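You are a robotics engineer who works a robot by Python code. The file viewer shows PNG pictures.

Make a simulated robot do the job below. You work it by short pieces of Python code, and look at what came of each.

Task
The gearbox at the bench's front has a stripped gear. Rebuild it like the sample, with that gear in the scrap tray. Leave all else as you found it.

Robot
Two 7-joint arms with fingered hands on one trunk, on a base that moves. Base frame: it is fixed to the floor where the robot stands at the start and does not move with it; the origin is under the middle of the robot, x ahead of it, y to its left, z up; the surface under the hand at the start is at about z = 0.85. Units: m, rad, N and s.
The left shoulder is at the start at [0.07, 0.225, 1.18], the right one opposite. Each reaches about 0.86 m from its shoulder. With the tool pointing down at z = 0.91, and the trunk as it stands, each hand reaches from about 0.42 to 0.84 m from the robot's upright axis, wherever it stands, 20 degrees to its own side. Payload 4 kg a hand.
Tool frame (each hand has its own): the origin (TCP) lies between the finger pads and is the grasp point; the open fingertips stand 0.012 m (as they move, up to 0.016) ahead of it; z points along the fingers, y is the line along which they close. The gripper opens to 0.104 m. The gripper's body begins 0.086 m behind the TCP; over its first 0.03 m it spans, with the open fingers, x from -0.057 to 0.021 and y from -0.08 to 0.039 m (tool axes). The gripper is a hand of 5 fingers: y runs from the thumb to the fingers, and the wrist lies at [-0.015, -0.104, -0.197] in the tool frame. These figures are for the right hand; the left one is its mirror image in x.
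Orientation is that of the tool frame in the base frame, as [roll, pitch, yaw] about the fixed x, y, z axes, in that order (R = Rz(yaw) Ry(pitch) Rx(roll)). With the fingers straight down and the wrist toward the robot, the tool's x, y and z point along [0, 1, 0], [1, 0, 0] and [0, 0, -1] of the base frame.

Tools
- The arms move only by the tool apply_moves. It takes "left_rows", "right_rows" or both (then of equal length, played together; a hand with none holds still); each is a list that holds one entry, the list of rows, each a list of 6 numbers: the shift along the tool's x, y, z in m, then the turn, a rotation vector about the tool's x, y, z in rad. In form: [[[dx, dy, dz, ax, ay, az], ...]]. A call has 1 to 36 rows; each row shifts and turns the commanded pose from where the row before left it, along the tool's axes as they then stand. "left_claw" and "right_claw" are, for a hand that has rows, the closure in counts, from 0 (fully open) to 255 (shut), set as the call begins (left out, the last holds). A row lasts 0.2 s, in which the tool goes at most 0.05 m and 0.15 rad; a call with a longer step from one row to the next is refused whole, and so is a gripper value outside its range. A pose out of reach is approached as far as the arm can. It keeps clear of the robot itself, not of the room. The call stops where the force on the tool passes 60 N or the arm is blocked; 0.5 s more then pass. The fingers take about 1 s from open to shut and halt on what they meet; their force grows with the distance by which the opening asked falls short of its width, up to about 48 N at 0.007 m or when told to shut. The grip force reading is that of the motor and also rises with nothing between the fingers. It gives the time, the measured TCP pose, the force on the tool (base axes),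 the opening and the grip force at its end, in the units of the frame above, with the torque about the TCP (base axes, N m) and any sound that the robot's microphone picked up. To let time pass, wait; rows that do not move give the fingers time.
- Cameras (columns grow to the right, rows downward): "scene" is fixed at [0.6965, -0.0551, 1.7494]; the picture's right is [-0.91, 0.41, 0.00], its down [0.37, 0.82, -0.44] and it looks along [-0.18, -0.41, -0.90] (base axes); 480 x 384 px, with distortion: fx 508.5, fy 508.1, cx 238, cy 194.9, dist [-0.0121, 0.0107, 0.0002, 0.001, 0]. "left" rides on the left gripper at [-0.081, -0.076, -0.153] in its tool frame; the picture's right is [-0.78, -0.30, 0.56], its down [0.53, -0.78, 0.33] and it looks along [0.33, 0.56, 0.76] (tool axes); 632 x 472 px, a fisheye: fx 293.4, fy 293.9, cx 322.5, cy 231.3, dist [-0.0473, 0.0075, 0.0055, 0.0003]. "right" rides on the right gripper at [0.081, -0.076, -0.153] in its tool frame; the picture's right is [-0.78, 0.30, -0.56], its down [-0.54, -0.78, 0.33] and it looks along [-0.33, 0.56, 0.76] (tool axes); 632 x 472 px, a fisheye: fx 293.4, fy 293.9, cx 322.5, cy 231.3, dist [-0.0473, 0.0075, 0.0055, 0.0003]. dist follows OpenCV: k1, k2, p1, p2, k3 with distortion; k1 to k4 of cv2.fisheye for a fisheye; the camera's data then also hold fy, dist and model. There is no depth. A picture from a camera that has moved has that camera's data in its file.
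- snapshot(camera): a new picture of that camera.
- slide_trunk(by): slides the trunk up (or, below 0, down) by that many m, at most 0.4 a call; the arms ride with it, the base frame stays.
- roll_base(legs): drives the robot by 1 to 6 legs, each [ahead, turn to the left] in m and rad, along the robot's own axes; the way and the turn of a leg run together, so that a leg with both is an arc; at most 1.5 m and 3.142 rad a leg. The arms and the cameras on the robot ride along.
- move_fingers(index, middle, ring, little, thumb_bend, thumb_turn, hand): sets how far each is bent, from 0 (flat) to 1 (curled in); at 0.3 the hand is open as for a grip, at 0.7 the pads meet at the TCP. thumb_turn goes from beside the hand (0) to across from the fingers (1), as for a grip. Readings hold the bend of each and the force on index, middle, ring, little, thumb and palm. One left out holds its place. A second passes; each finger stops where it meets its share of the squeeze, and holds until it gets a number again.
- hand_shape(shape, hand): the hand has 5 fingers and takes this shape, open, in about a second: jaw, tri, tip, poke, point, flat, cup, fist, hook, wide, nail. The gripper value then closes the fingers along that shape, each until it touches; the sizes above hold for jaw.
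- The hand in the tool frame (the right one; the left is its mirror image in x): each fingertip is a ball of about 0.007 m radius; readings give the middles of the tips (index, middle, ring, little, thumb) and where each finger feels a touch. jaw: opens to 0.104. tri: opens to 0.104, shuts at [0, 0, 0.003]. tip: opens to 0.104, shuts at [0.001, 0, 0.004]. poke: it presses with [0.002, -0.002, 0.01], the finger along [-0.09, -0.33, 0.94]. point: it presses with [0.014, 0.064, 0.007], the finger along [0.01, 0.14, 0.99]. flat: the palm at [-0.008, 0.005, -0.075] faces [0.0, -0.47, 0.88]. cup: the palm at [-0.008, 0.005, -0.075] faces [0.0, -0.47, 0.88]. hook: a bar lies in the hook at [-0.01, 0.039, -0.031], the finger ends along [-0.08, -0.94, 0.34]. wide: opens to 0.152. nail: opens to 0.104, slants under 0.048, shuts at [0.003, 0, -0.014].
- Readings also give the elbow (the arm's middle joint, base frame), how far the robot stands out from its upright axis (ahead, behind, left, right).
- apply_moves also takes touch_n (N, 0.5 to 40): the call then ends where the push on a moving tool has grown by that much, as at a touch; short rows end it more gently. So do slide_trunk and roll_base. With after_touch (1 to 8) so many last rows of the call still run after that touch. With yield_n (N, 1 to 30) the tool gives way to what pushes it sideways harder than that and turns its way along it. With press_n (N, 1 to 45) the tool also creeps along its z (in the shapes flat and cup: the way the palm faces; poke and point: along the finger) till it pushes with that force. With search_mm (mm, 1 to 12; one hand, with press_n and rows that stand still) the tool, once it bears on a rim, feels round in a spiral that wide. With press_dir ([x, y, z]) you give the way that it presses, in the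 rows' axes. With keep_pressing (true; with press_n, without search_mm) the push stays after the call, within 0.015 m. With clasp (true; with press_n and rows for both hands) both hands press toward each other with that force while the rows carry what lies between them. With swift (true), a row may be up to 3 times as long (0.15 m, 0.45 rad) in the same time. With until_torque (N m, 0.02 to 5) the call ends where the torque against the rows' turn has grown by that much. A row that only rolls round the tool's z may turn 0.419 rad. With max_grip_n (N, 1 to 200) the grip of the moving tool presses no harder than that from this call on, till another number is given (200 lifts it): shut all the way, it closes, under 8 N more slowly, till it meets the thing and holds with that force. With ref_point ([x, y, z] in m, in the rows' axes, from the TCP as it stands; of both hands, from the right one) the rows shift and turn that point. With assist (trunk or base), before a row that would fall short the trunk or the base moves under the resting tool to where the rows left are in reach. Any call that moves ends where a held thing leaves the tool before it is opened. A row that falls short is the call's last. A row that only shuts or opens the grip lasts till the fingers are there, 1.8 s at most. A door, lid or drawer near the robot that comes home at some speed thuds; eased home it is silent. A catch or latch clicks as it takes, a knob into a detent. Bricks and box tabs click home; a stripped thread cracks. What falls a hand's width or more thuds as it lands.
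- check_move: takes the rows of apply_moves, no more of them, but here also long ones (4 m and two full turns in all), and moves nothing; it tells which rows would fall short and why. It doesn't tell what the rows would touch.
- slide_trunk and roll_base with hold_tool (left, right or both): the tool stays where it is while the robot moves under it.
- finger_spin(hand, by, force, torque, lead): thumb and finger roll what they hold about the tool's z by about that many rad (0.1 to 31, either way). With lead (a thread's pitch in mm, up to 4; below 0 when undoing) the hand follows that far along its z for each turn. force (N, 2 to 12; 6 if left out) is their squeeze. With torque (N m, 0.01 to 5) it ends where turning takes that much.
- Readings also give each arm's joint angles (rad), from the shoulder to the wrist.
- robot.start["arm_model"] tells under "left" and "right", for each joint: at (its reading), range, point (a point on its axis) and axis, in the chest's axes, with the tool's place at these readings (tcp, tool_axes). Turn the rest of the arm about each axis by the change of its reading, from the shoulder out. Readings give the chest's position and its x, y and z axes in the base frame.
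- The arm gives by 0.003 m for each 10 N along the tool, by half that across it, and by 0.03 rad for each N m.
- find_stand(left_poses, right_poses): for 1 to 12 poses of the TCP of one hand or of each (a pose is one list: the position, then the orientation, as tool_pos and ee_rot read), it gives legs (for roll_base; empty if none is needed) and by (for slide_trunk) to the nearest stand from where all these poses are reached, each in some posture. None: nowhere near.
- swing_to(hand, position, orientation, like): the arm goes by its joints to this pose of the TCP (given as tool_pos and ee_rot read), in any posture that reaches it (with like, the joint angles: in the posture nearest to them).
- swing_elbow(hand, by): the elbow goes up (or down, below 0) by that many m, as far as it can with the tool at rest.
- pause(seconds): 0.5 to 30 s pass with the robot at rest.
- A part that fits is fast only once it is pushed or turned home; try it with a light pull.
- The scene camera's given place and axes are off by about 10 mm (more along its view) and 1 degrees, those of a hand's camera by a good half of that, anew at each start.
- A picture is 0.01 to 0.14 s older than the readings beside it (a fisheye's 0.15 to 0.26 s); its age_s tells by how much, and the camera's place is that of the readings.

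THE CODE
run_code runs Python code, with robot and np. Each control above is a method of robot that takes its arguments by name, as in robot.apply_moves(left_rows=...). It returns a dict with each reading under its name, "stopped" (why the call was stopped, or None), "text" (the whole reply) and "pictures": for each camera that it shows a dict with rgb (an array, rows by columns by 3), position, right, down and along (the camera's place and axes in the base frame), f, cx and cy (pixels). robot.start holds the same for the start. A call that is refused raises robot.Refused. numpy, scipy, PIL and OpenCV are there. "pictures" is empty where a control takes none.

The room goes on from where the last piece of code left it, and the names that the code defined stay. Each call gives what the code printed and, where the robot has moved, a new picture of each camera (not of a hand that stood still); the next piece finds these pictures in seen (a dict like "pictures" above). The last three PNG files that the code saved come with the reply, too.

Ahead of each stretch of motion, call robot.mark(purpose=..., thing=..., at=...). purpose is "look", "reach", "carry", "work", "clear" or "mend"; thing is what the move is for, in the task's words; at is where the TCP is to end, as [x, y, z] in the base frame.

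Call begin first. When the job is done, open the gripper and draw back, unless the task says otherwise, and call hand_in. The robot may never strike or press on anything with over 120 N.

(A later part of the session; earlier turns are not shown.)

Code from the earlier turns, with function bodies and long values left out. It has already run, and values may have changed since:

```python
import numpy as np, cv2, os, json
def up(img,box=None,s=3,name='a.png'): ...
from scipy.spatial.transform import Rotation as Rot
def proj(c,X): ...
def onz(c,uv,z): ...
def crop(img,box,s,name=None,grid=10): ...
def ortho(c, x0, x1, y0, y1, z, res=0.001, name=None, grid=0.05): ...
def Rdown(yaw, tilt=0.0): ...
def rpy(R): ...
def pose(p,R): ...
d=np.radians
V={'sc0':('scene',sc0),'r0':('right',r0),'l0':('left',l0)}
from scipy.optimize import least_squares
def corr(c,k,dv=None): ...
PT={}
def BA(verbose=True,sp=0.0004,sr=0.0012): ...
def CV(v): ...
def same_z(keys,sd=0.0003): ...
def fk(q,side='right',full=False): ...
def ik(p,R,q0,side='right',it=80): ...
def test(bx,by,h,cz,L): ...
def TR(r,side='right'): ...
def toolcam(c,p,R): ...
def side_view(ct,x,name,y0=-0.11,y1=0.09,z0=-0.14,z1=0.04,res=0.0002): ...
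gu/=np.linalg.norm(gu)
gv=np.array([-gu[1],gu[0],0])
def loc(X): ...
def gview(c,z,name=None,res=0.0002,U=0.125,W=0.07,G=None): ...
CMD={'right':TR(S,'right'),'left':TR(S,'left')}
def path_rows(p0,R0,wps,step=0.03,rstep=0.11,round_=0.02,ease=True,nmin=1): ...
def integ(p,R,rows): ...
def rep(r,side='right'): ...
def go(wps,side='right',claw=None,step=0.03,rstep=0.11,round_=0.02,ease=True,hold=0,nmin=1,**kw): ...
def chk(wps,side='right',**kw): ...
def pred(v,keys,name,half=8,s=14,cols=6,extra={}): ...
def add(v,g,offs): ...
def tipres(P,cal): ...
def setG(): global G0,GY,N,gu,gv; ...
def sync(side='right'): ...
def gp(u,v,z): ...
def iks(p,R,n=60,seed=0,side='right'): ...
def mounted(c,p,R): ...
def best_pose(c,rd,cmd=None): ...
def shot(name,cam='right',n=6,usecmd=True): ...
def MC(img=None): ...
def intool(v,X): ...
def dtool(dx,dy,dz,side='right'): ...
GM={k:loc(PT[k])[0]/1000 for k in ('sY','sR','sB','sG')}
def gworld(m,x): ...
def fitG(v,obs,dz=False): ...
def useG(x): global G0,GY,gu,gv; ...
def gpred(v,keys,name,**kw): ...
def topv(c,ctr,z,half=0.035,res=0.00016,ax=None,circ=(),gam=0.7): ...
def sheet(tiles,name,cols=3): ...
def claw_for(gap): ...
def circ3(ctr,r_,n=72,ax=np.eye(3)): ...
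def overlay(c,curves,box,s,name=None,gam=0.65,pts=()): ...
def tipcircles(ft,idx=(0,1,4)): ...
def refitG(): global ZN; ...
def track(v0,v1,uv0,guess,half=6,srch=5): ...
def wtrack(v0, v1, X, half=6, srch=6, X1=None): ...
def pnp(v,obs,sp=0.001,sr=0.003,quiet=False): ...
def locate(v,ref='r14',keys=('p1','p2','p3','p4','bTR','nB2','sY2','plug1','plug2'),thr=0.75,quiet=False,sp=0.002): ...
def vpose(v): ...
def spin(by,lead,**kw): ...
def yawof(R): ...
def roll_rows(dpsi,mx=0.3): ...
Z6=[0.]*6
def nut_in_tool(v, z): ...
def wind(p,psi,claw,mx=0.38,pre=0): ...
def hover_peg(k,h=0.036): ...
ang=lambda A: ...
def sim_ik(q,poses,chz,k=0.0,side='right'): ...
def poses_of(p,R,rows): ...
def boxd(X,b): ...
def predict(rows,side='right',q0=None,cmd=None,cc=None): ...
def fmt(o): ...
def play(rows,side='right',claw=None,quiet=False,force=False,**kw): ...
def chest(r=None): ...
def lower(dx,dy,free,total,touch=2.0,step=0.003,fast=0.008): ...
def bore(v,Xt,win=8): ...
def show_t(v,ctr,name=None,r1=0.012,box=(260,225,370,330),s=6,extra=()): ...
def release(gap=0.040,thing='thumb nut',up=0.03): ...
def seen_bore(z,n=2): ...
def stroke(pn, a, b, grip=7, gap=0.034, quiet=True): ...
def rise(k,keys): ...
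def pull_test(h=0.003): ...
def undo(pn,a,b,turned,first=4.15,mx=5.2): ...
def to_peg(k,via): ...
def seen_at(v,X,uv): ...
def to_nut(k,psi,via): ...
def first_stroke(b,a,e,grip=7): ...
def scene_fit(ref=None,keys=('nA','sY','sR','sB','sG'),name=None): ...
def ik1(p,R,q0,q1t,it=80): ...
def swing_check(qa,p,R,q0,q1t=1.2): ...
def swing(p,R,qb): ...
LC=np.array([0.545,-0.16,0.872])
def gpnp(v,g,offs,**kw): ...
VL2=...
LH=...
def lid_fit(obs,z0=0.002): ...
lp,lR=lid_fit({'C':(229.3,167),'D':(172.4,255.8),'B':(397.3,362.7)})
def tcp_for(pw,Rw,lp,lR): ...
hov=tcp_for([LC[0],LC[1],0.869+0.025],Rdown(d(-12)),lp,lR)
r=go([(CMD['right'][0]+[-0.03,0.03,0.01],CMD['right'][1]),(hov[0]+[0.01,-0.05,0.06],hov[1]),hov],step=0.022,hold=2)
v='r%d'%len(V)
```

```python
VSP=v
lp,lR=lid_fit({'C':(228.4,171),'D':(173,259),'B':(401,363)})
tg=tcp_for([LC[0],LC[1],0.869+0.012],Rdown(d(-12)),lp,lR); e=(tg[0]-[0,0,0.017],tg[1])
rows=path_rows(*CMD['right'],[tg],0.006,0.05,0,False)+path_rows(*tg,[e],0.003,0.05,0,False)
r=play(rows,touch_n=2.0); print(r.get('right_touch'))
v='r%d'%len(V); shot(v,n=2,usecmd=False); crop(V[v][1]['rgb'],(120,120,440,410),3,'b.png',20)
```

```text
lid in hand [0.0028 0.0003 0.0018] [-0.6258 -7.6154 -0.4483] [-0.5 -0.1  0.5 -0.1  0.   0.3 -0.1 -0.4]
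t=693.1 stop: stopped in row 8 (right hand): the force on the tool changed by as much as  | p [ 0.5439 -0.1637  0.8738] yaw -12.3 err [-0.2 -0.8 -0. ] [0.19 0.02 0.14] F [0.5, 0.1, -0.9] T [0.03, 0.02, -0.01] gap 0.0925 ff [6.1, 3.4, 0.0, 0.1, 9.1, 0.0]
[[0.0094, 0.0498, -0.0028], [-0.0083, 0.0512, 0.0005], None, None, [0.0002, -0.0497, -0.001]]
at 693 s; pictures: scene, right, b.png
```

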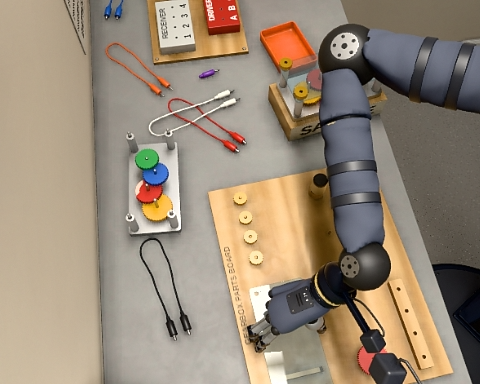

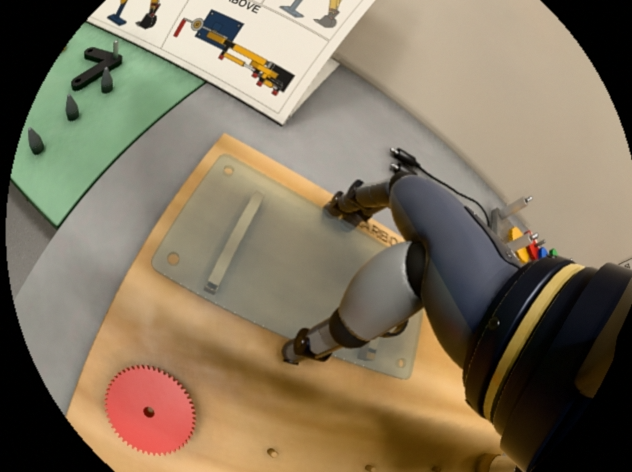

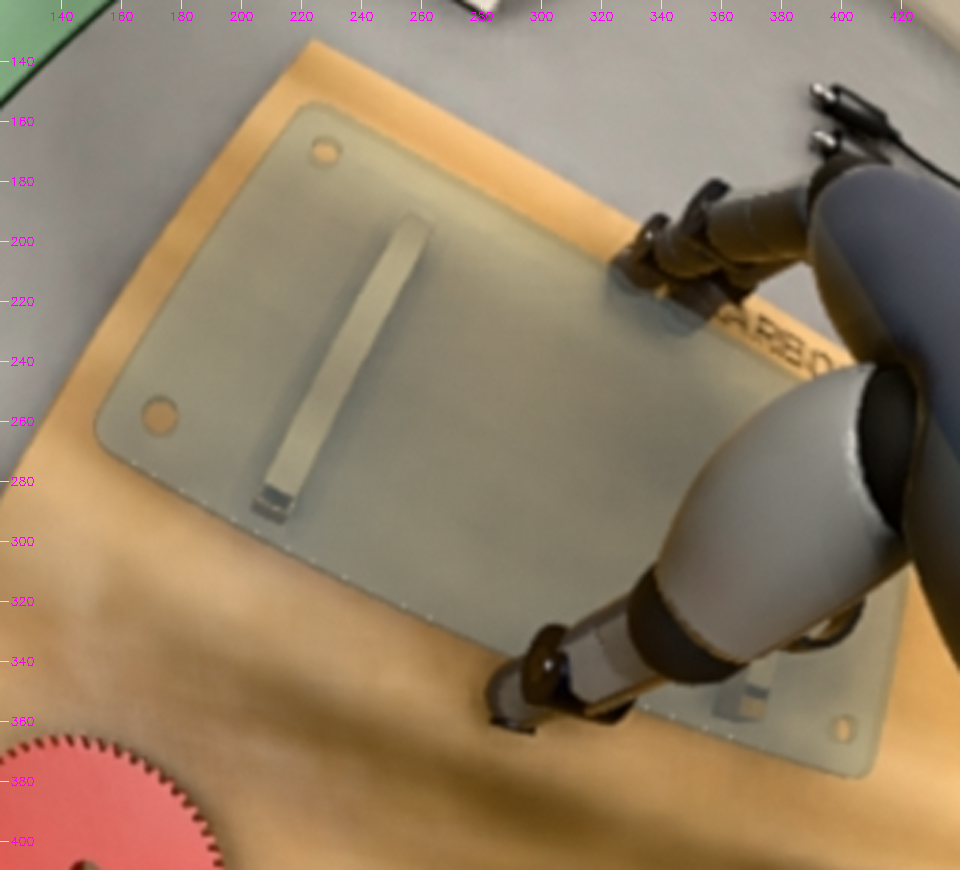

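```python
p,R=CMD['right']
r=play(path_rows(p,R,[(p-[0,0,0.004],R)],0.0015,0.05,0,False),touch_n=3)
r=play([Z6]*2); print(r['right_mean force'])
LID_PARK=CMD['right']
robot.mark(purpose='clear',thing='lid',at=[float(x) for x in CMD['right'][0]+[0,0,0.04]])
r=play([Z6]*2,claw=0); print(r['right_fingertips'],r.get('right_touch'))
v='r%d'%len(V); shot(v,n=2,usecmd=False); VLP=v; crop(V[v][1]['rgb'],(120,120,440,410),3,'b.png',20)
```

```text
t=694.4 stop: stopped in row 3 (right hand): the force on the tool changed by as much as  | p [ 0.5441 -0.1638  0.8738] yaw -12.3 err [ 0.  -0.9 -0. ] [0.19 0.02 0.14] F [0.0, -0.4, -0.5] T [0.04, 0.01, -0.01] gap 0.0925 ff [6.0, 3.6, 0.0, 0.0, 9.2, 0.0]
t=694.8 stop: None | p [ 0.5441 -0.1638  0.8737] yaw -12.3 err [ 0.  -0.9 -0.1] [0.19 0.02 0.14] F [0.9, -0.9, 0.2] T [0.01, 0.05, -0.02] gap 0.0923 ff [6.3, 3.5, 0.0, 0.1, 9.4, 0.1]
[0.08, -0.01, 0.17]
t=696.3 stop: None | p [ 0.5448 -0.1638  0.872 ] yaw -12.3 err [ 0.7 -0.9 -1.8] [ 0.16 -0.09  0.12] F [0.3, -0.5, 0.4] T [0.01, -0.05, -0.01] gap 0.1017 ff [0.0, 0.5, 0.0, 0.0, 0.0, 0.0]
[[0.0089, 0.06, 0.002], [-0.0093, 0.0604, 0.0041], [-0.0249, -0.0048, -0.0651], [-0.0367, -0.0047, -0.0713], [0.0, -0.0608, 0.0014]] [None, [-0.0127, 0.0624, 0.0122], None, None, None]
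at 696 s; pictures: scene, right, b.png
```

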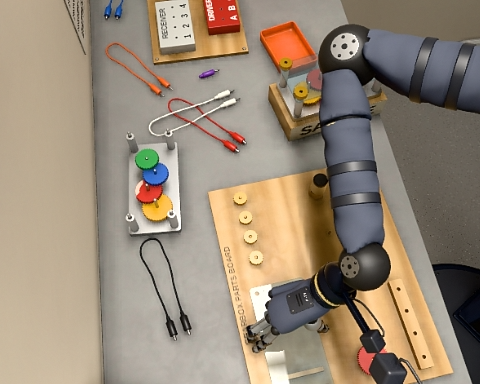

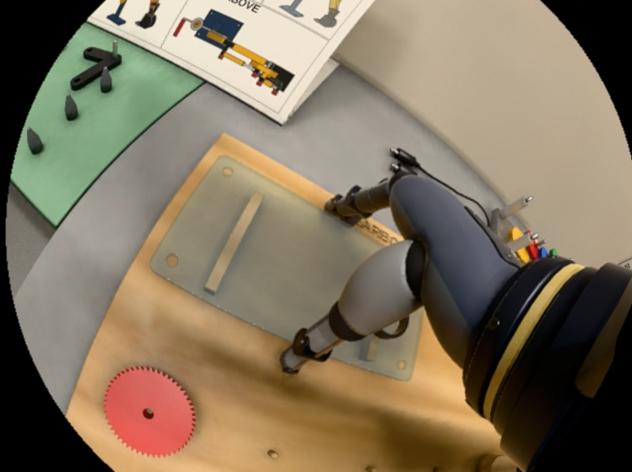

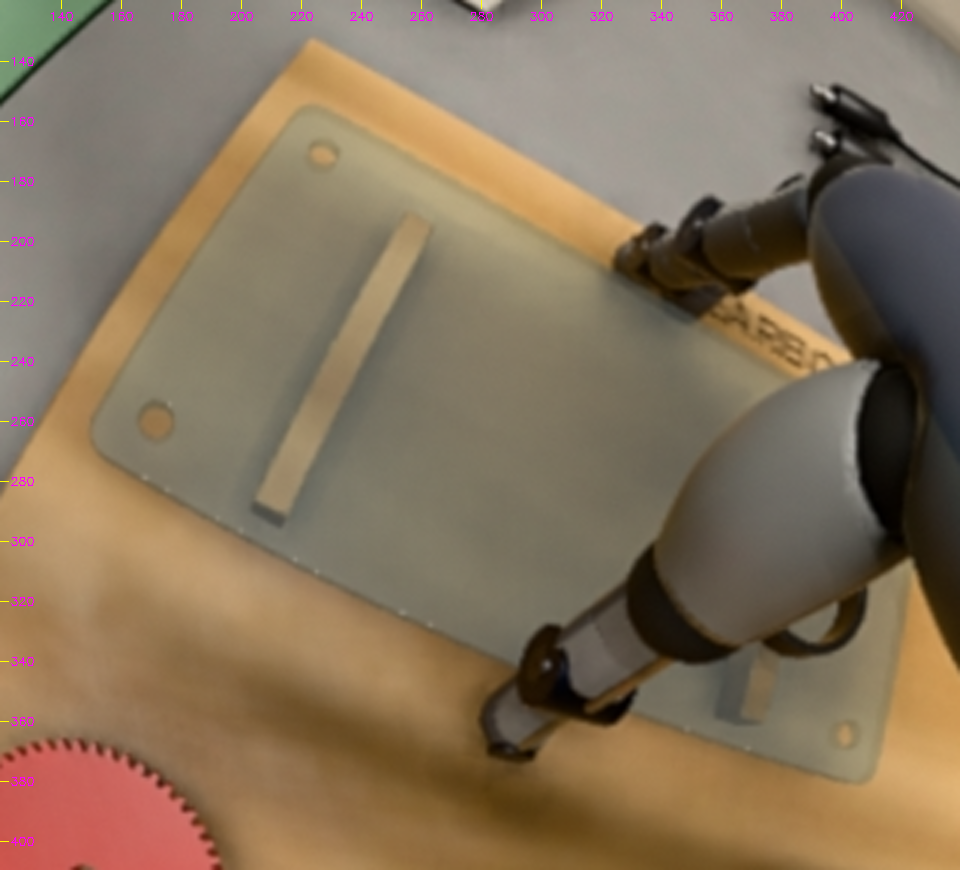

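```python
ZG={'G':0.908,'B':0.899,'R':0.890,'Y':0.880}; RG={'G':0.023,'B':0.025,'R':0.027,'Y':0.029}; YG={'G':d(0),'B':d(-36),'R':d(-3)}
def gear_pt(k): return np.r_[gp(*GM['s'+k])[:2],ZG[k]]
p,R=CMD['right']; X=gear_pt('G')
r=go([(p+[0,0,0.025],R)],step=0.015,ease=False,quiet=True)
robot.mark(purpose='reach',thing='green gear',at=[float(x) for x in X])
r=go([(p+[0.01,-0.04,0.08],Rdown(d(-10))),(X+[-0.02,0.05,0.08],Rdown(YG['G'])),(X+[0,0,0.03],Rdown(YG['G']))],claw=claw_for(0.062),step=0.03,hold=3); print(r['right_joint angles'],r['right_fingertips'])
v='r%d'%len(V); shot(v,n=3,usecmd=False)
g=gpred(v,['tC','tD','tB','sY','sR','sB','sG'],'a.png'); print(g)
overlay(CV(v),[circ3(gear_pt(k),RG[k]) for k in 'GBRY'],(150,160,380,360),5,'b.png')
```

```text
t=702.2 stop: None | p [ 0.6506 -0.5758  0.9369] yaw -0.3 err [ 1.4 -1.1 -1.1] [-0.11  0.09 -0.33] F [0.4, 0.2, 0.5] T [0.05, -0.03, -0.02] gap 0.0627 ff [0.0, 0.0, 0.0, 0.0, 0.1, 0.0]
[1.143, 1.457, -1.473, 0.983, 1.939, -0.654, -0.365] [[0.0083, 0.038, 0.0041], [-0.0084, 0.0384, 0.0042], [-0.0249, -0.0073, -0.055], [-0.0362, -0.0083, -0.062], [-0.0001, -0.0392, 0.0032]]
{'tC': (np.float64(231.4), np.float64(128.7)), 'tD': (np.float64(149.2), np.float64(174.2)), 'tB': (np.float64(326.3), np.float64(373.5)), 'sY': (np.float64(206.4), np.float64(198.4)), 'sR': (np.float64(249.4), np.float64(221.9)), 'sB': (np.float64(262.7), np.float64(266.7)), 'sG': (np.float64(301.0), np.float64(282.3))}
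at 702 s; pictures: scene, right, a.png, b.png
```

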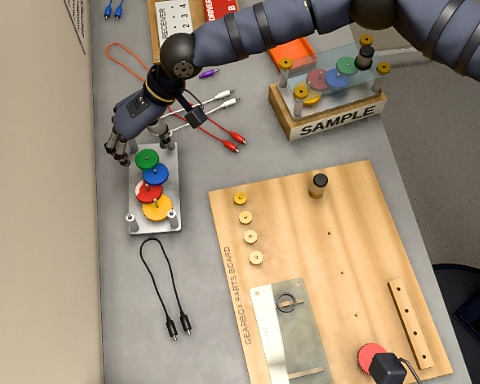

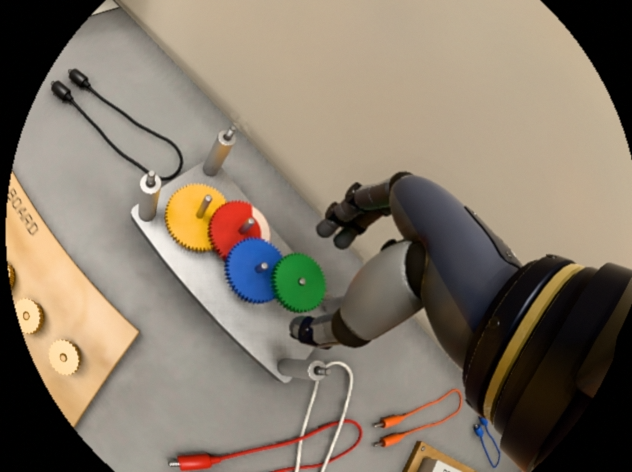

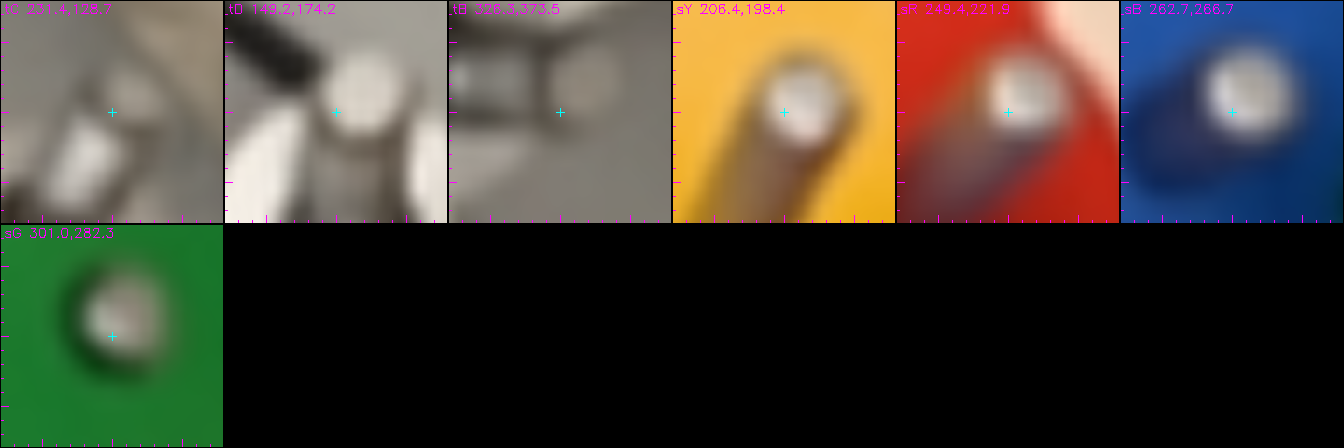

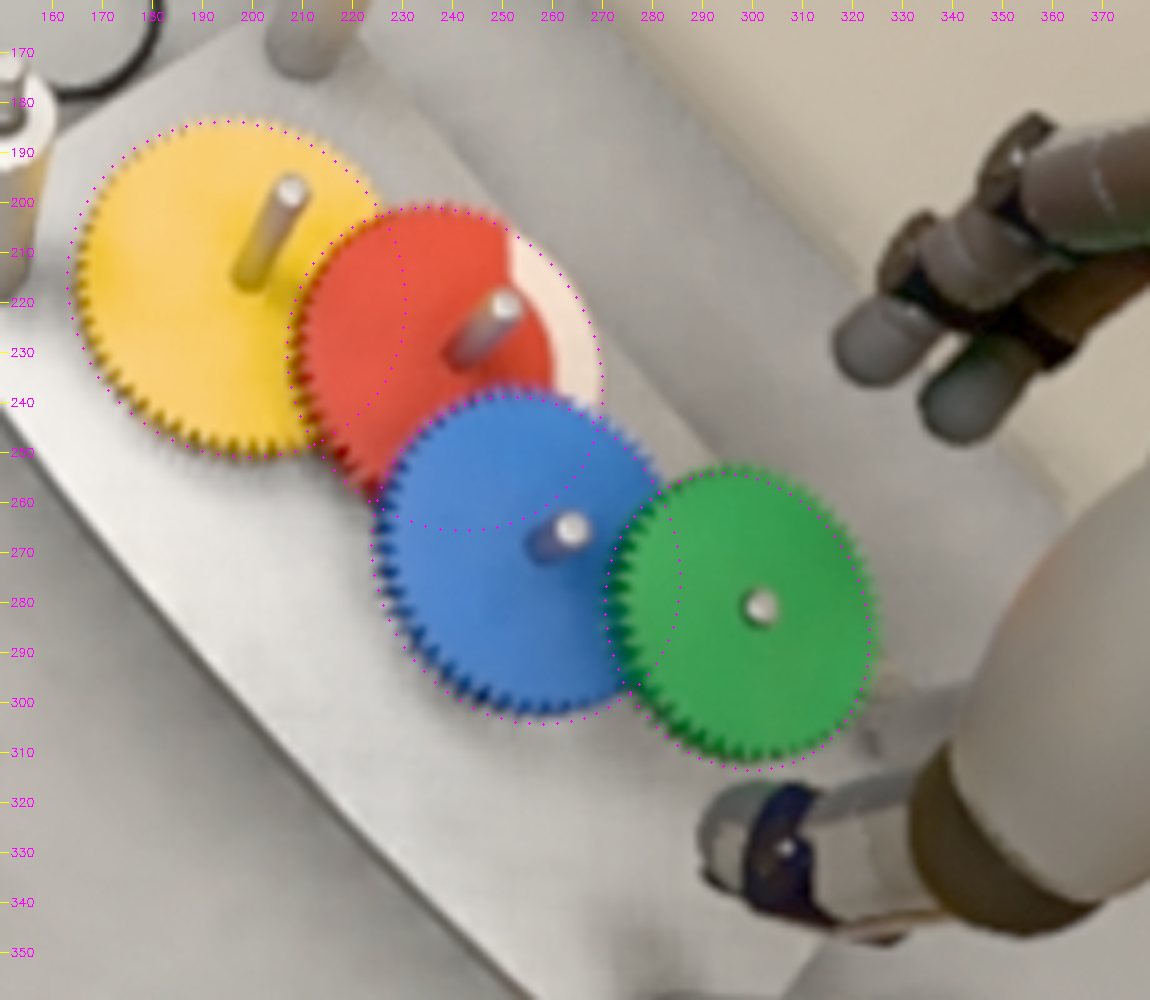

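```python
VG=v
gpnp(v,g,{'tC':(1.5,-1.3),'tD':(1.9,-1.3),'tB':(1.7,-2.2),'sY':(1.2,-.8),'sR':(1.3,-1.2),'sB':(1.2,-1.3),'sG':(1,-1.3)})
sheet([topv(CV(v),gear_pt(k),ZG[k],half=0.034,res=0.00014,ax=(gu,gv),circ=(RG[k],0.0025),gam=0.6) for k in 'GBRY'],'a.png',2)
```

```text
r56 dv [-1.4  0.7 -0.2 -0.7 -0.1 -1.7] res [-0.3  0.4 -0.2  0.1 -0.3  0.4  0.3 -0.3  0.  -0.1  0.2 -0.1  0.2 -0.2]
at 702 s; pictures: a.png
```

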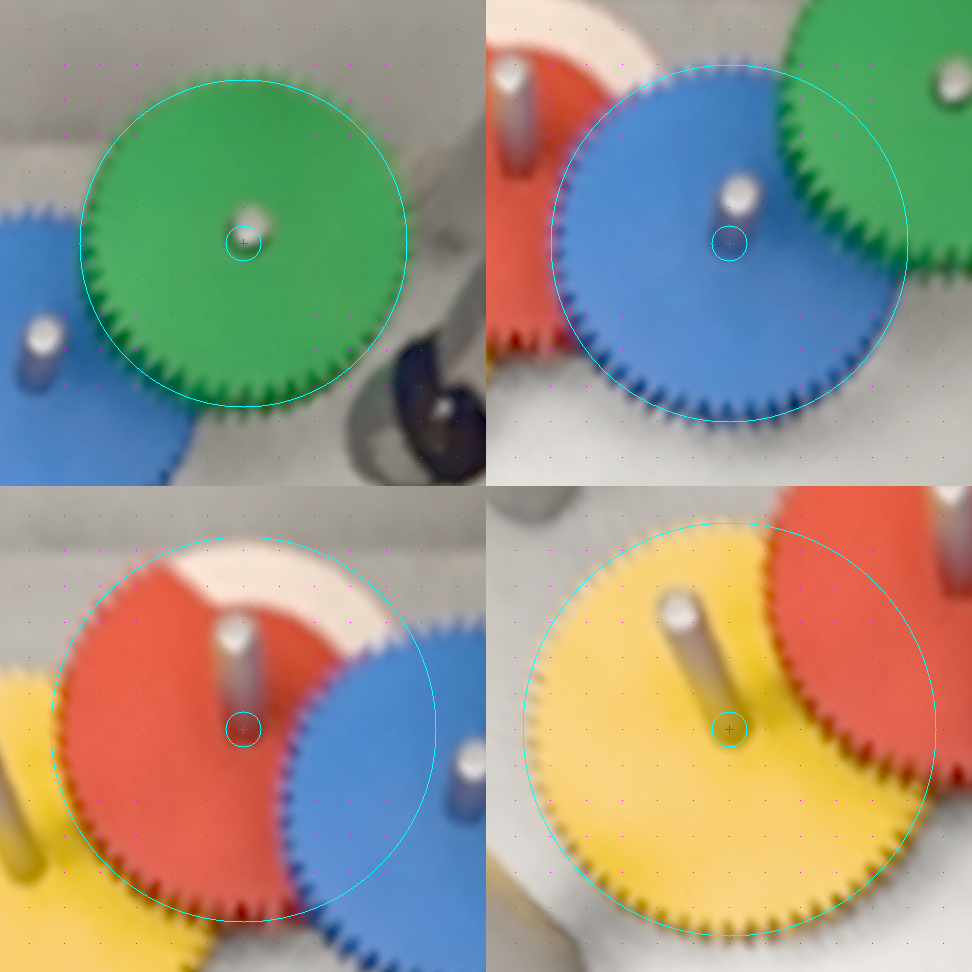

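```python
ZG.update({'G':0.909,'B':0.8995})
def grip_gear(v,X,grip=8,dz=-0.0005):
    t_=intool(v,X)[0]; print('gear in tool',t_)
    r=go([dtool(t_[0],t_[1]-0.0002,0.008),dtool(t_[0],t_[1]-0.0002,t_[2]+dz)],step=0.006,round_=0.001,ease=False,touch_n=4)
    if r['stopped']: raise RuntimeError('touched early')
    r=play([Z6]*5,claw=255,max_grip_n=grip); print([r['right_fingertips'][i] for i in (0,1,4)],r.get('right_touch')); return r
r=grip_gear(v,gear_pt('G'))
GRASP={'G':CMD['right']}
robot.mark(purpose='carry',thing='green gear',at=[float(PT['g3'][0]),float(PT['g3'][1]),0.875])
r=go([dtool(0,0,-0.03)],step=0.004,ease=False,touch_n=5,hold=2); print([r['right_fingertips'][i] for i in (0,1,4)],r.get('right_touch'))
v='r%d'%len(V); shot(v,n=3,usecmd=False)
overlay(MC(V[v][1]['rgb']),[circ3([0,0,0.0005],0.023)],(200,200,380,350),6,'b.png')
```

```text
gear in tool [0.0014 0.     0.0268]
t=703.6 stop: None | p [ 0.6504 -0.5734  0.9099] yaw -0.3 err [ 1.4 -0.1 -1.8] [-0.11  0.15 -0.33] F [0.7, -0.6, -0.1] T [-0.01, 0.0, -0.01] gap 0.0627 ff [0.1, 0.0, 0.1, 0.0, 0.0, 0.0]
t=705.8 stop: None | p [ 0.6504 -0.5734  0.9101] yaw -0.3 err [ 1.4 -0.1 -1.6] [-0.11  0.09 -0.33] F [0.4, -0.3, -0.3] T [0.07, -0.02, 0.02] gap 0.0358 ff [4.1, 4.1, 0.1, 0.1, 7.9, 0.1]
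[[0.0091, 0.0234, 0.0045], [-0.009, 0.024, 0.0036], [0.0003, -0.0281, 0.0031]] [[0.0072, 0.0193, 0.0035], [-0.007, 0.0199, 0.0047], None, None, [0.0011, -0.0225, 0.0033]]
t=708.0 stop: None | p [ 0.649  -0.572   0.9401] yaw 0.1 err [-0.   1.3 -1.6] [-0.11  0.09  0.13] F [0.2, -0.9, 0.5] T [0.02, 0.0, -0.01] gap 0.0364 ff [4.7, 3.9, 0.0, 0.1, 8.4, 0.0]
[[0.008, 0.0243, 0.0035], [-0.009, 0.024, 0.0036], [0.0005, -0.0274, 0.0027]] [[0.006, 0.0191, 0.0042], [-0.0061, 0.019, 0.0039], None, None, [0.0014, -0.0228, 0.0033]]
at 708 s; pictures: scene, right, b.png
```

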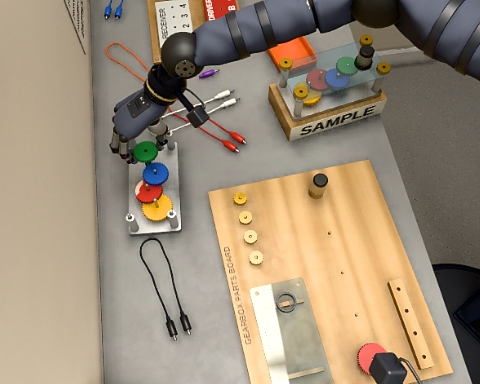

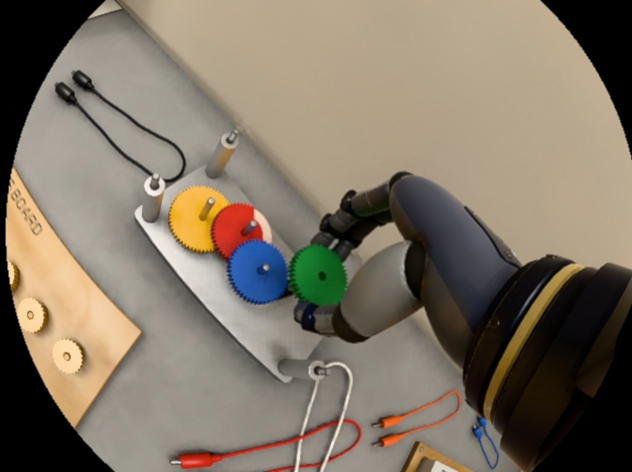

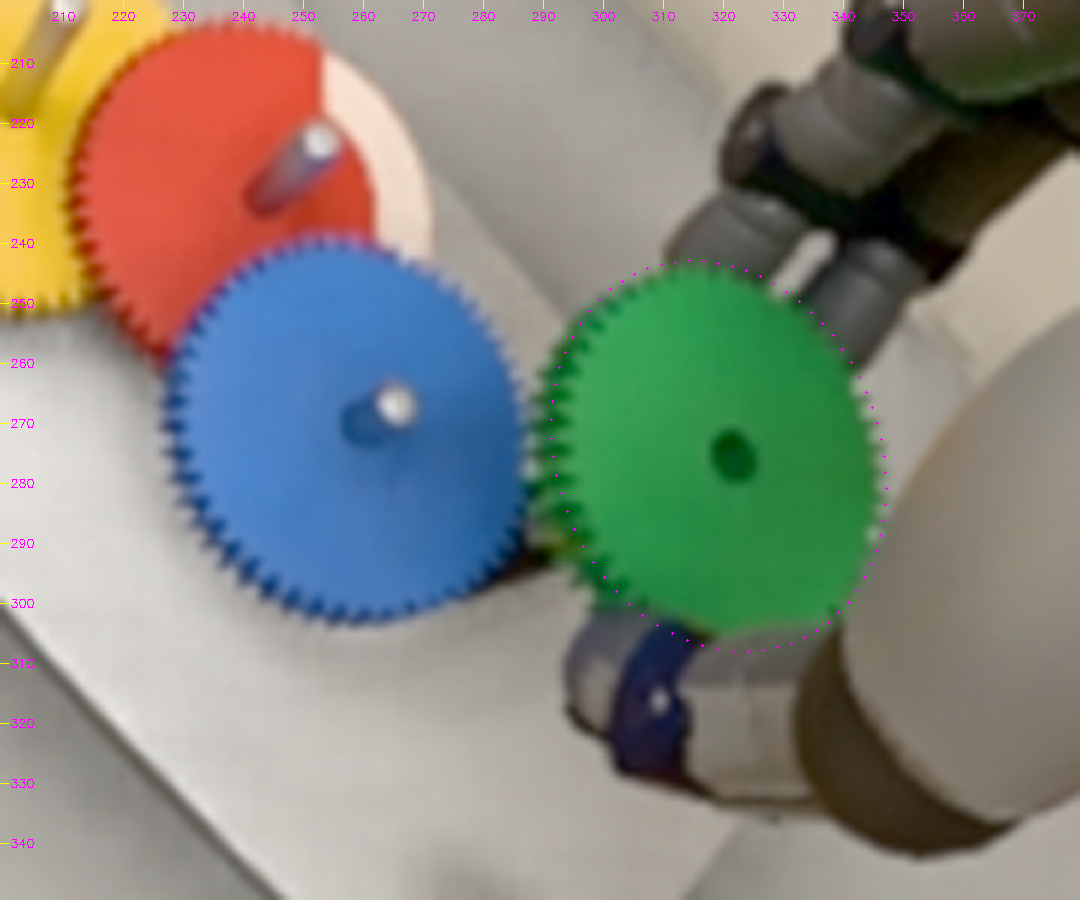

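```python
YPG=d(35)
def to_gpeg(k,via,psi=YPG):
    X=PT[k]; wps=via+[(X+[0,0,0.08],Rdown(psi)),(X+[0,0,0.05],Rdown(psi))]
    print(fmt(predict(path_rows(*CMD['right'],wps+[(X+[0,0,0.011],Rdown(psi))]))))
    r=go(wps,step=0.028,round_=0.015,hold=3); print(r['right_joint angles'],r['right_elbow'])
    v='r%d'%len(V); shot(v,n=3,usecmd=False); return v
v=to_gpeg('g3',[(CMD['right'][0]+[-0.02,0.02,0.025],Rdown(d(0))),(np.array([0.50,-0.38,0.965]),Rdown(d(20)))])
g=pred(v,['g1','g2','g3','spare','bTL'],'a.png',extra={'bore':(321.7,275.6)}); print(g)
overlay(MC(V[v][1]['rgb']),[circ3([0,0,0.0005],0.023)],(240,220,370,330),6,'b.png')
```

```text
clr 0.074 wall 0.066 err 0.0000 ez 1.23 mg 0.16(j4) dq 0.06 q [ 1.23  1.91 -2.02  2.27  0.82 -0.29  0.38]
t=712.5 stop: None | p [ 0.3867 -0.306   0.9132] yaw 35.0 err [0.6 0.4 0.1] [-0.1   0.04  0.02] F [-0.4, -0.7, 0.4] T [-0.01, 0.02, 0.01] gap 0.0363 ff [4.5, 4.0, 0.1, 0.0, 8.1, 0.1]
[1.141, 1.995, -1.822, 2.342, 1.073, -0.354, 0.195] [0.0994, -0.5283, 1.2822]
{'g1': (239.7, 125.8), 'g2': (258.8, 198.5), 'g3': (286.7, 287.5), 'spare': (230.7, 66.2), 'bTL': (342.6, 76.1), 'bore': (321.7, 275.6)}
at 713 s; pictures: scene, right, a.png, b.png
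```

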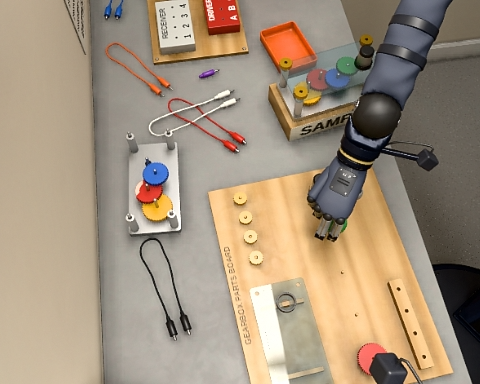

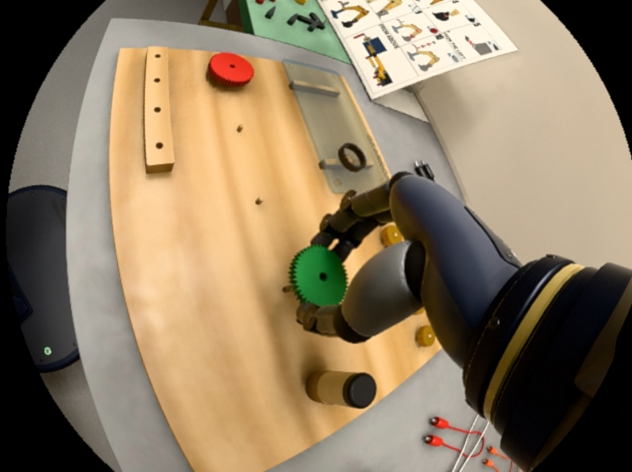

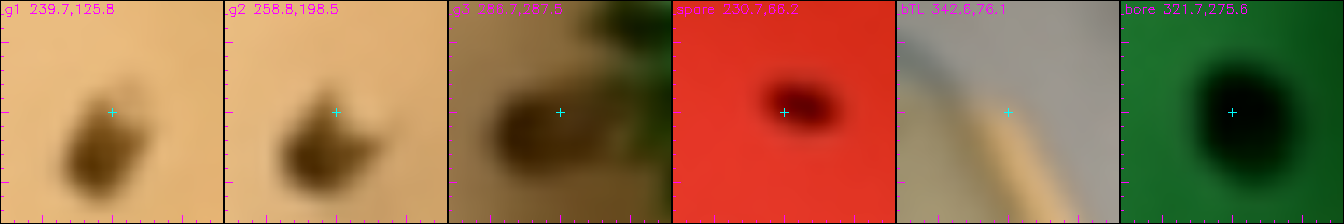

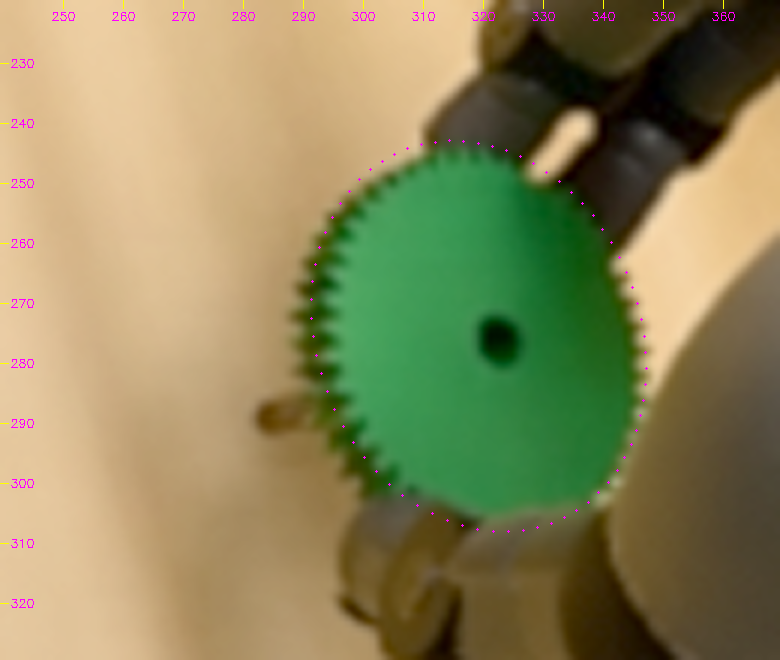

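```python
b=onz(MC(),(322.6,276.3),0.0005); t_=seen_at(v,PT['g3'],(288.3,287.5)); print(b,t_)
r=lower(t_[0]-b[0],t_[1]-b[1],0.027,0.045,touch=2.0,step=0.002)
print(r.get('right_touch'))
c=shot('tmp',n=1,usecmd=False); overlay(c,[],(260,220,370,330),5,'b.png')
```

```text
[-0.0016 -0.0003  0.0005] [-0.0007  0.0009  0.0499]
t=715.6 stop: stopped in row 12 (right hand): the force on the tool changed by as much as | p [ 0.3875 -0.3045  0.8739] yaw 35.0 err [ 1.   0.5 -0. ] [-0.1   0.04  0.02] F [0.5, 0.1, 0.1] T [-0.01, 0.04, 0.01] gap 0.0364 ff [4.5, 4.1, 0.0, 0.0, 8.3, 0.0]
went down 0.0392
[[0.0067, 0.0185, 0.0039], [-0.0067, 0.0187, 0.004], None, None, [0.0019, -0.0234, 0.0028]]
at 716 s; pictures: scene, right, b.png
```

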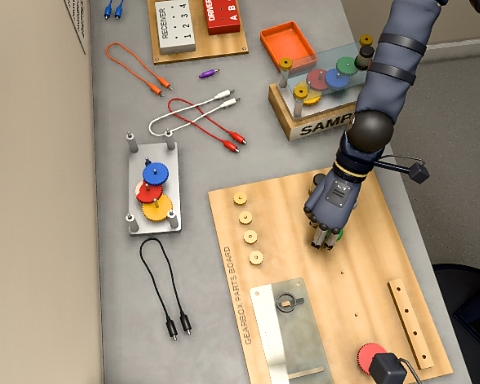

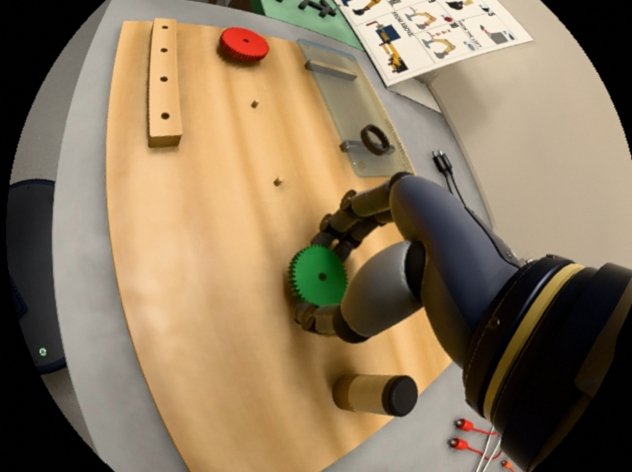

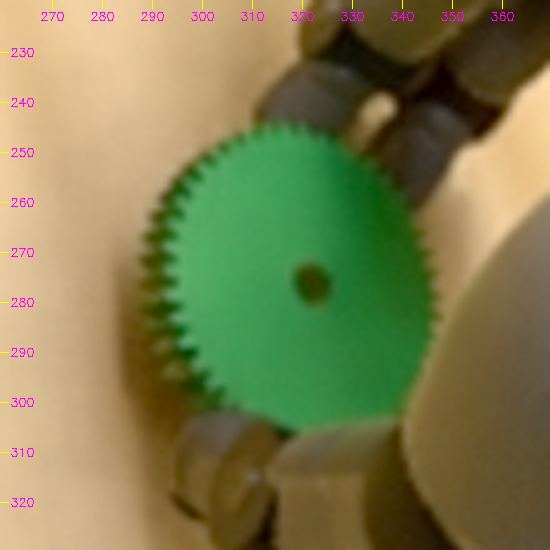

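```python
PARK={'G':CMD['right']}
def to_gear(k,via,gap,h=0.035):
    X=gear_pt(k); wps=via+[(X+[0,0,h+0.03],Rdown(YG[k])),(X+[0,0,h],Rdown(YG[k]))]
    print(fmt(predict(path_rows(*CMD['right'],wps+[(X,Rdown(YG[k]))]))))
    r=go(wps,claw=claw_for(gap),step=0.03,rstep=0.13,round_=0.015,hold=3); print(r['right_joint angles'],r['right_elbow'])
    v='r%d'%len(V); shot(v,n=3,usecmd=False); return v
release(0.06,'green gear',0.04)
robot.mark(purpose='reach',thing='blue gear',at=[float(x) for x in gear_pt('B')])
v=to_gear('B',[dtool(0,0,-0.045),(np.array([0.50,-0.38,0.965]),Rdown(d(10)))],0.060)
g=gpred(v,['tC','tD','tA','tB','sY','sR','sB','sG'],'a.png'); print(g)
overlay(CV(v),[circ3(gear_pt(k),RG[k]) for k in 'BR'],(170,180,400,380),4,'b.png')
```

```text
clr 0.080 wall 0.078 err 0.0000 ez 1.22 mg 0.18(j4) dq 0.06 q [ 1.2   1.44 -1.61  1.28  1.03 -0.75  1.08]
t=722.1 stop: None | p [ 0.6436 -0.5421  0.9342] yaw -36.3 err [-0.9  0.9 -0.3] [-0.1  -0.04 -0.26] F [-0.2, -0.3, -0.3] T [-0.01, -0.03, -0.02] gap 0.0604 ff [0.0, 0.1, 0.0, 0.0, 0.0, 0.1]
[1.187, 1.487, -1.492, 1.339, 1.035, -0.845, 1.035] [0.2487, -0.5042, 1.2231]
{'tC': (np.float64(199.3), np.float64(174.9)), 'tD': (np.float64(170.3), np.float64(286.9)), 'tA': (np.float64(391.7), np.float64(245.2)), 'tB': (np.float64(394.1), np.float64(327.8)), 'sY': (np.float64(224.1), np.float64(259.2)), 'sR': (np.float64(270.4), np.float64(251.2)), 'sB': (np.float64(304.6), np.float64(281.0)), 'sG': (np.float64(335.8), np.float64(270.2))}
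at 722 s; pictures: scene, right, a.png, b.png
```

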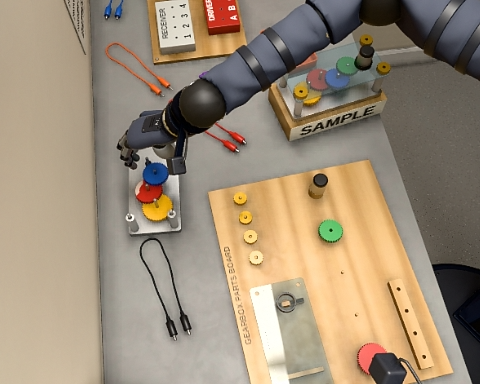

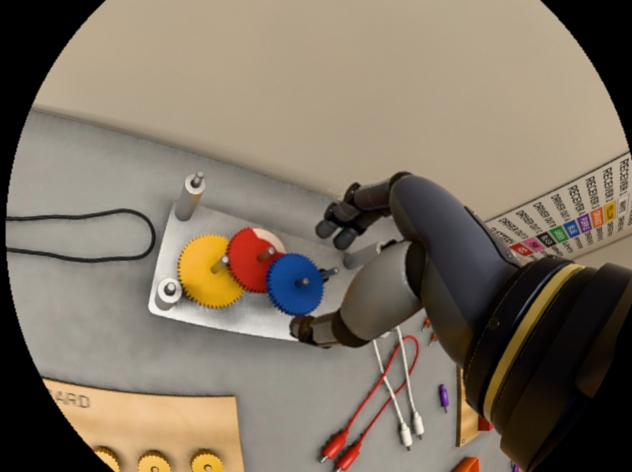

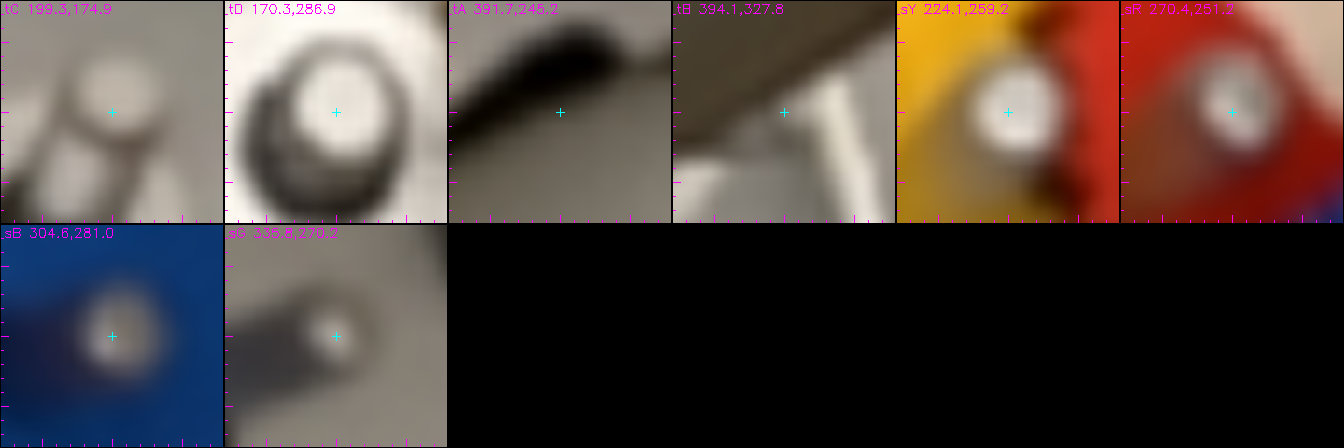

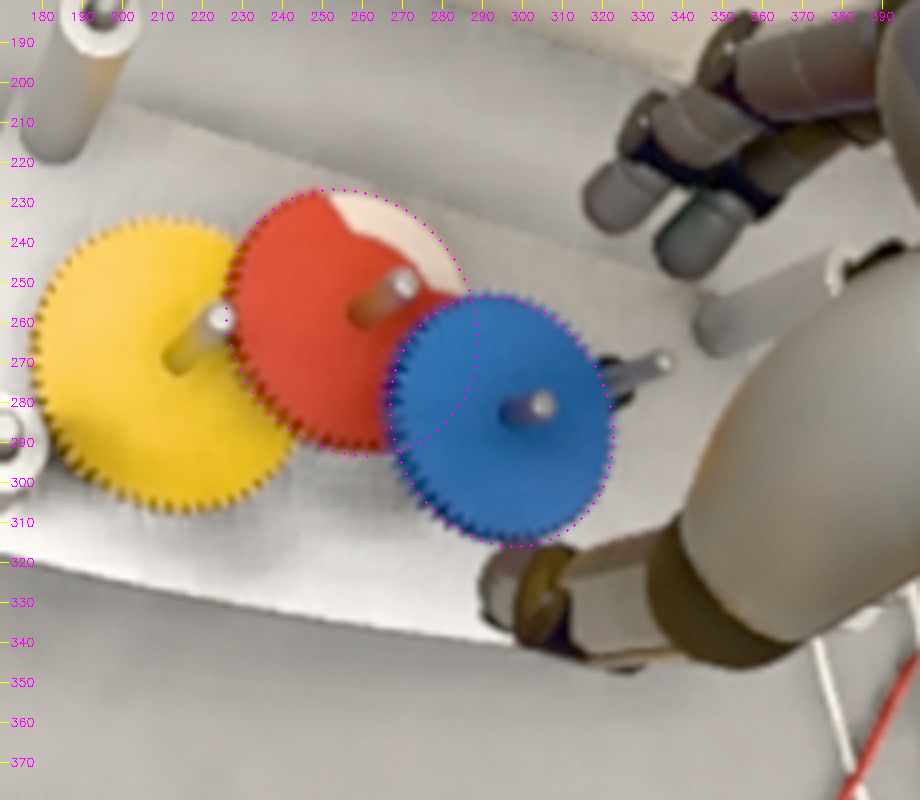

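```python
gpnp(v,g,{'tC':(.3,-1.3),'tD':(.3,-.5),'sY':(.5,-.4),'sR':(.5,-.8),'sB':(.6,-.4),'sG':(0,-.4)})
r=grip_gear(v,gear_pt('B'),dz=-0.0008)
GRASP['B']=CMD['right']
robot.mark(purpose='carry',thing='blue gear',at=[float(PT['g2'][0]),float(PT['g2'][1]),0.875])
r=go([dtool(0,0,-0.036)],step=0.005,ease=False,touch_n=5); print([r['right_fingertips'][i] for i in (0,1,4)],r.get('right_touch'))
if not r['stopped']:
    v=to_gpeg('g2',[(CMD['right'][0]+[-0.015,0.015,0.028],Rdown(d(-30))),(np.array([0.52,-0.36,0.965]),Rdown(d(10)))],d(40))
    g=pred(v,['g1','g2','spare'],'a.png',extra={'bore':(322,276)}); print(g)
    overlay(MC(V[v][1]['rgb']),[circ3([0,0,0.0008],0.025)],(240,220,370,330),6,'b.png')
```

```text
r59 dv [ 0.1  0.4 -0.8 -1.8  1.4 -0.4] res [ 0.   0.3 -0.1 -0.1 -0.1 -0.2 -0.   0.2 -0.1 -0.1  0.4 -0.1]
gear in tool [0.0002 0.0005 0.0342]
t=723.8 stop: None | p [ 0.6444 -0.5436  0.8995] yaw -36.3 err [-0.4 -0.6 -1.6] [-0.19  0.03 -0.26] F [-0.5, -0.2, -0.8] T [0.01, -0.01, 0.0] gap 0.0604 ff [0.0, 0.1, 0.0, 0.1, 0.1, 0.0]
t=725.9 stop: None | p [ 0.6443 -0.5435  0.8996] yaw -36.3 err [-0.5 -0.5 -1.5] [-0.1  -0.04 -0.26] F [0.1, 0.0, -1.0] T [0.01, -0.01, 0.02] gap 0.0401 ff [4.3, 3.7, 0.0, 0.0, 7.8, 0.0]
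[[0.0096, 0.0254, 0.0046], [-0.0086, 0.026, 0.0044], [0.0003, -0.0302, 0.0028]] [[0.0085, 0.0216, 0.0036], [-0.007, 0.0207, 0.0041], None, None, [0.0007, -0.0249, 0.0033]]
t=728.0 stop: None | p [ 0.6451 -0.5422  0.9355] yaw -36.3 err [ 0.3  0.8 -1.6] [-0.19  0.03 -0.26] F [0.4, 0.1, 0.3] T [-0.01, -0.01, 0.02] gap 0.0391 ff [4.0, 3.4, 0.1, 0.1, 7.6, 0.0]
[[0.0096, 0.0254, 0.0046], [-0.0086, 0.026, 0.0044], [0.0003, -0.0302, 0.0028]] [[0.0084, 0.0211, 0.0039], [-0.0068, 0.0211, 0.0046], None, None, [-0.0001, -0.0244, 0.0029]]
clr 0.109 wall 0.082 err 0.0000 ez 1.23 mg 0.08(j4) dq 0.06 q [ 1.07  1.69 -1.83  2.34  0.51 -0.45  0.77]
t=732.8 stop: None | p [ 0.4022 -0.2273  0.9121] yaw 39.8 err [-0.1  0.5 -0.8] [ 0.07  0.1  -0.17] F [-0.7, -0.5, -0.4] T [-0.03, 0.01, 0.02] gap 0.0391 ff [4.0, 3.7, 0.0, 0.0, 7.7, 0.0]
[1.141, 1.765, -1.772, 2.41, 0.757, -0.517, 0.581] [0.1721, -0.5285, 1.2579]
{'g1': (266.9, 198.5), 'g2': (287.8, 287.9), 'spare': (256.7, 120.6), 'bore': (322.0, 276.0)}
at 733 s; pictures: scene, right, a.png, b.png
```

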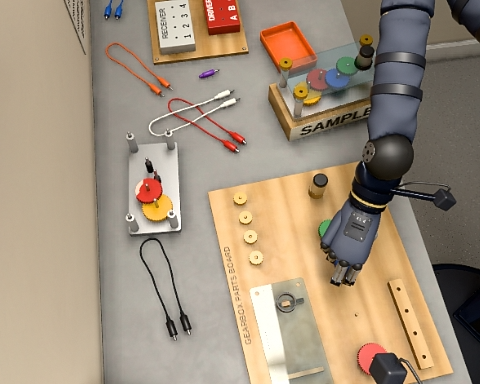

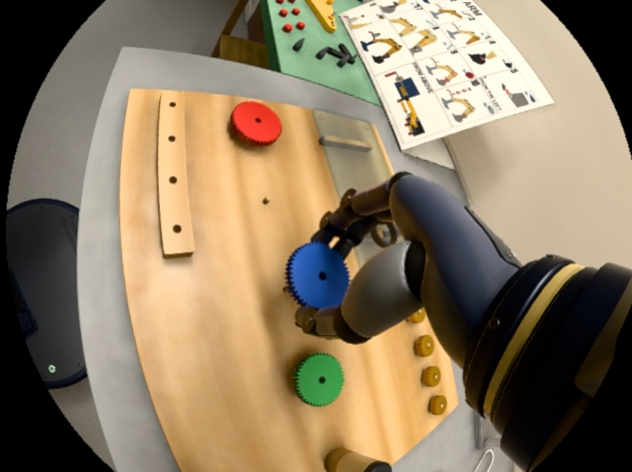

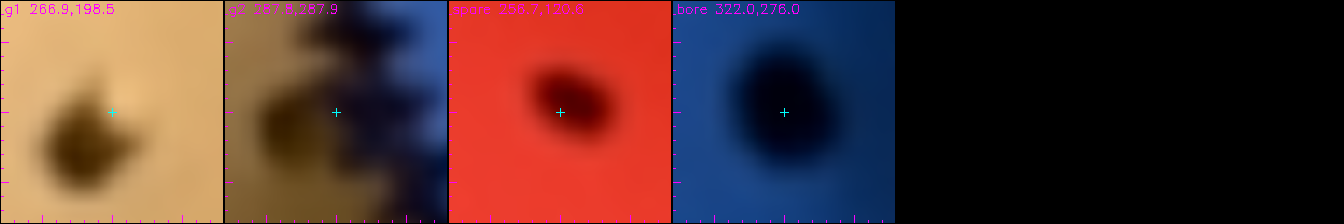

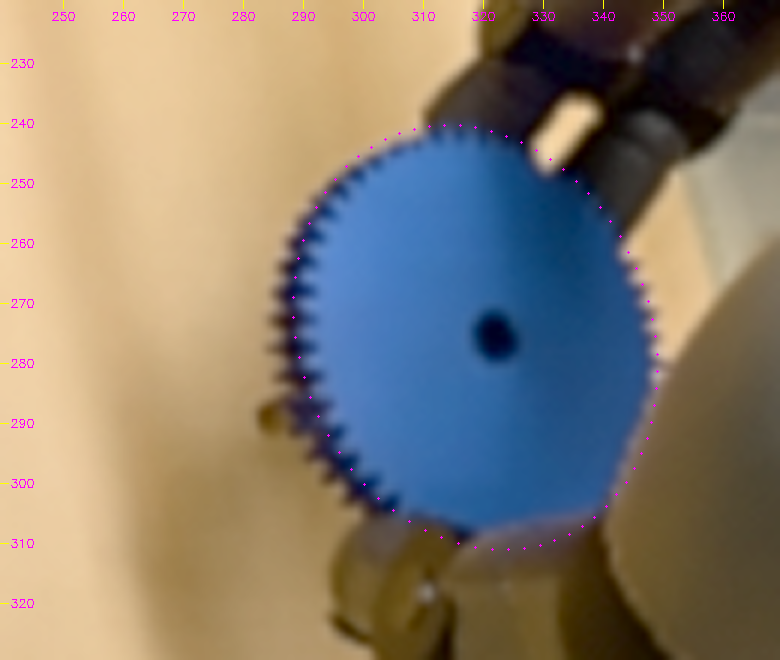

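```python
b=onz(MC(),(322.0,275.6),0.0008); t_=seen_at(v,PT['g2'],(288.4,287.6)); print(b,t_)
r=lower(t_[0]-b[0],t_[1]-b[1],0.026,0.045,touch=2.0,step=0.002)
PARK['B']=CMD['right']
vs='sc%d'%len(V); shot(vs,'scene',3); ortho(CV(vs),0.08,0.42,-0.90,-0.48,0.875,res=0.0005,name='a.png',grid=0.05)
crop(V[vs][1]['rgb'],(120,140,190,235),9,'b.png')
```

```text
[-0.0011  0.0001  0.0008] [-0.0005  0.0005  0.049 ]
t=736.1 stop: stopped in row 13 (right hand): the force on the tool changed by as much as | p [ 0.402  -0.2268  0.8738] yaw 39.8 err [-0.1  0.3 -0. ] [ 0.07  0.1  -0.17] F [-0.3, -0.4, 1.4] T [0.02, 0.01, -0.02] gap 0.0396 ff [4.2, 3.5, 0.0, 0.0, 7.8, 0.0]
went down 0.0390
at 736 s; pictures: scene, right, a.png, b.png
```

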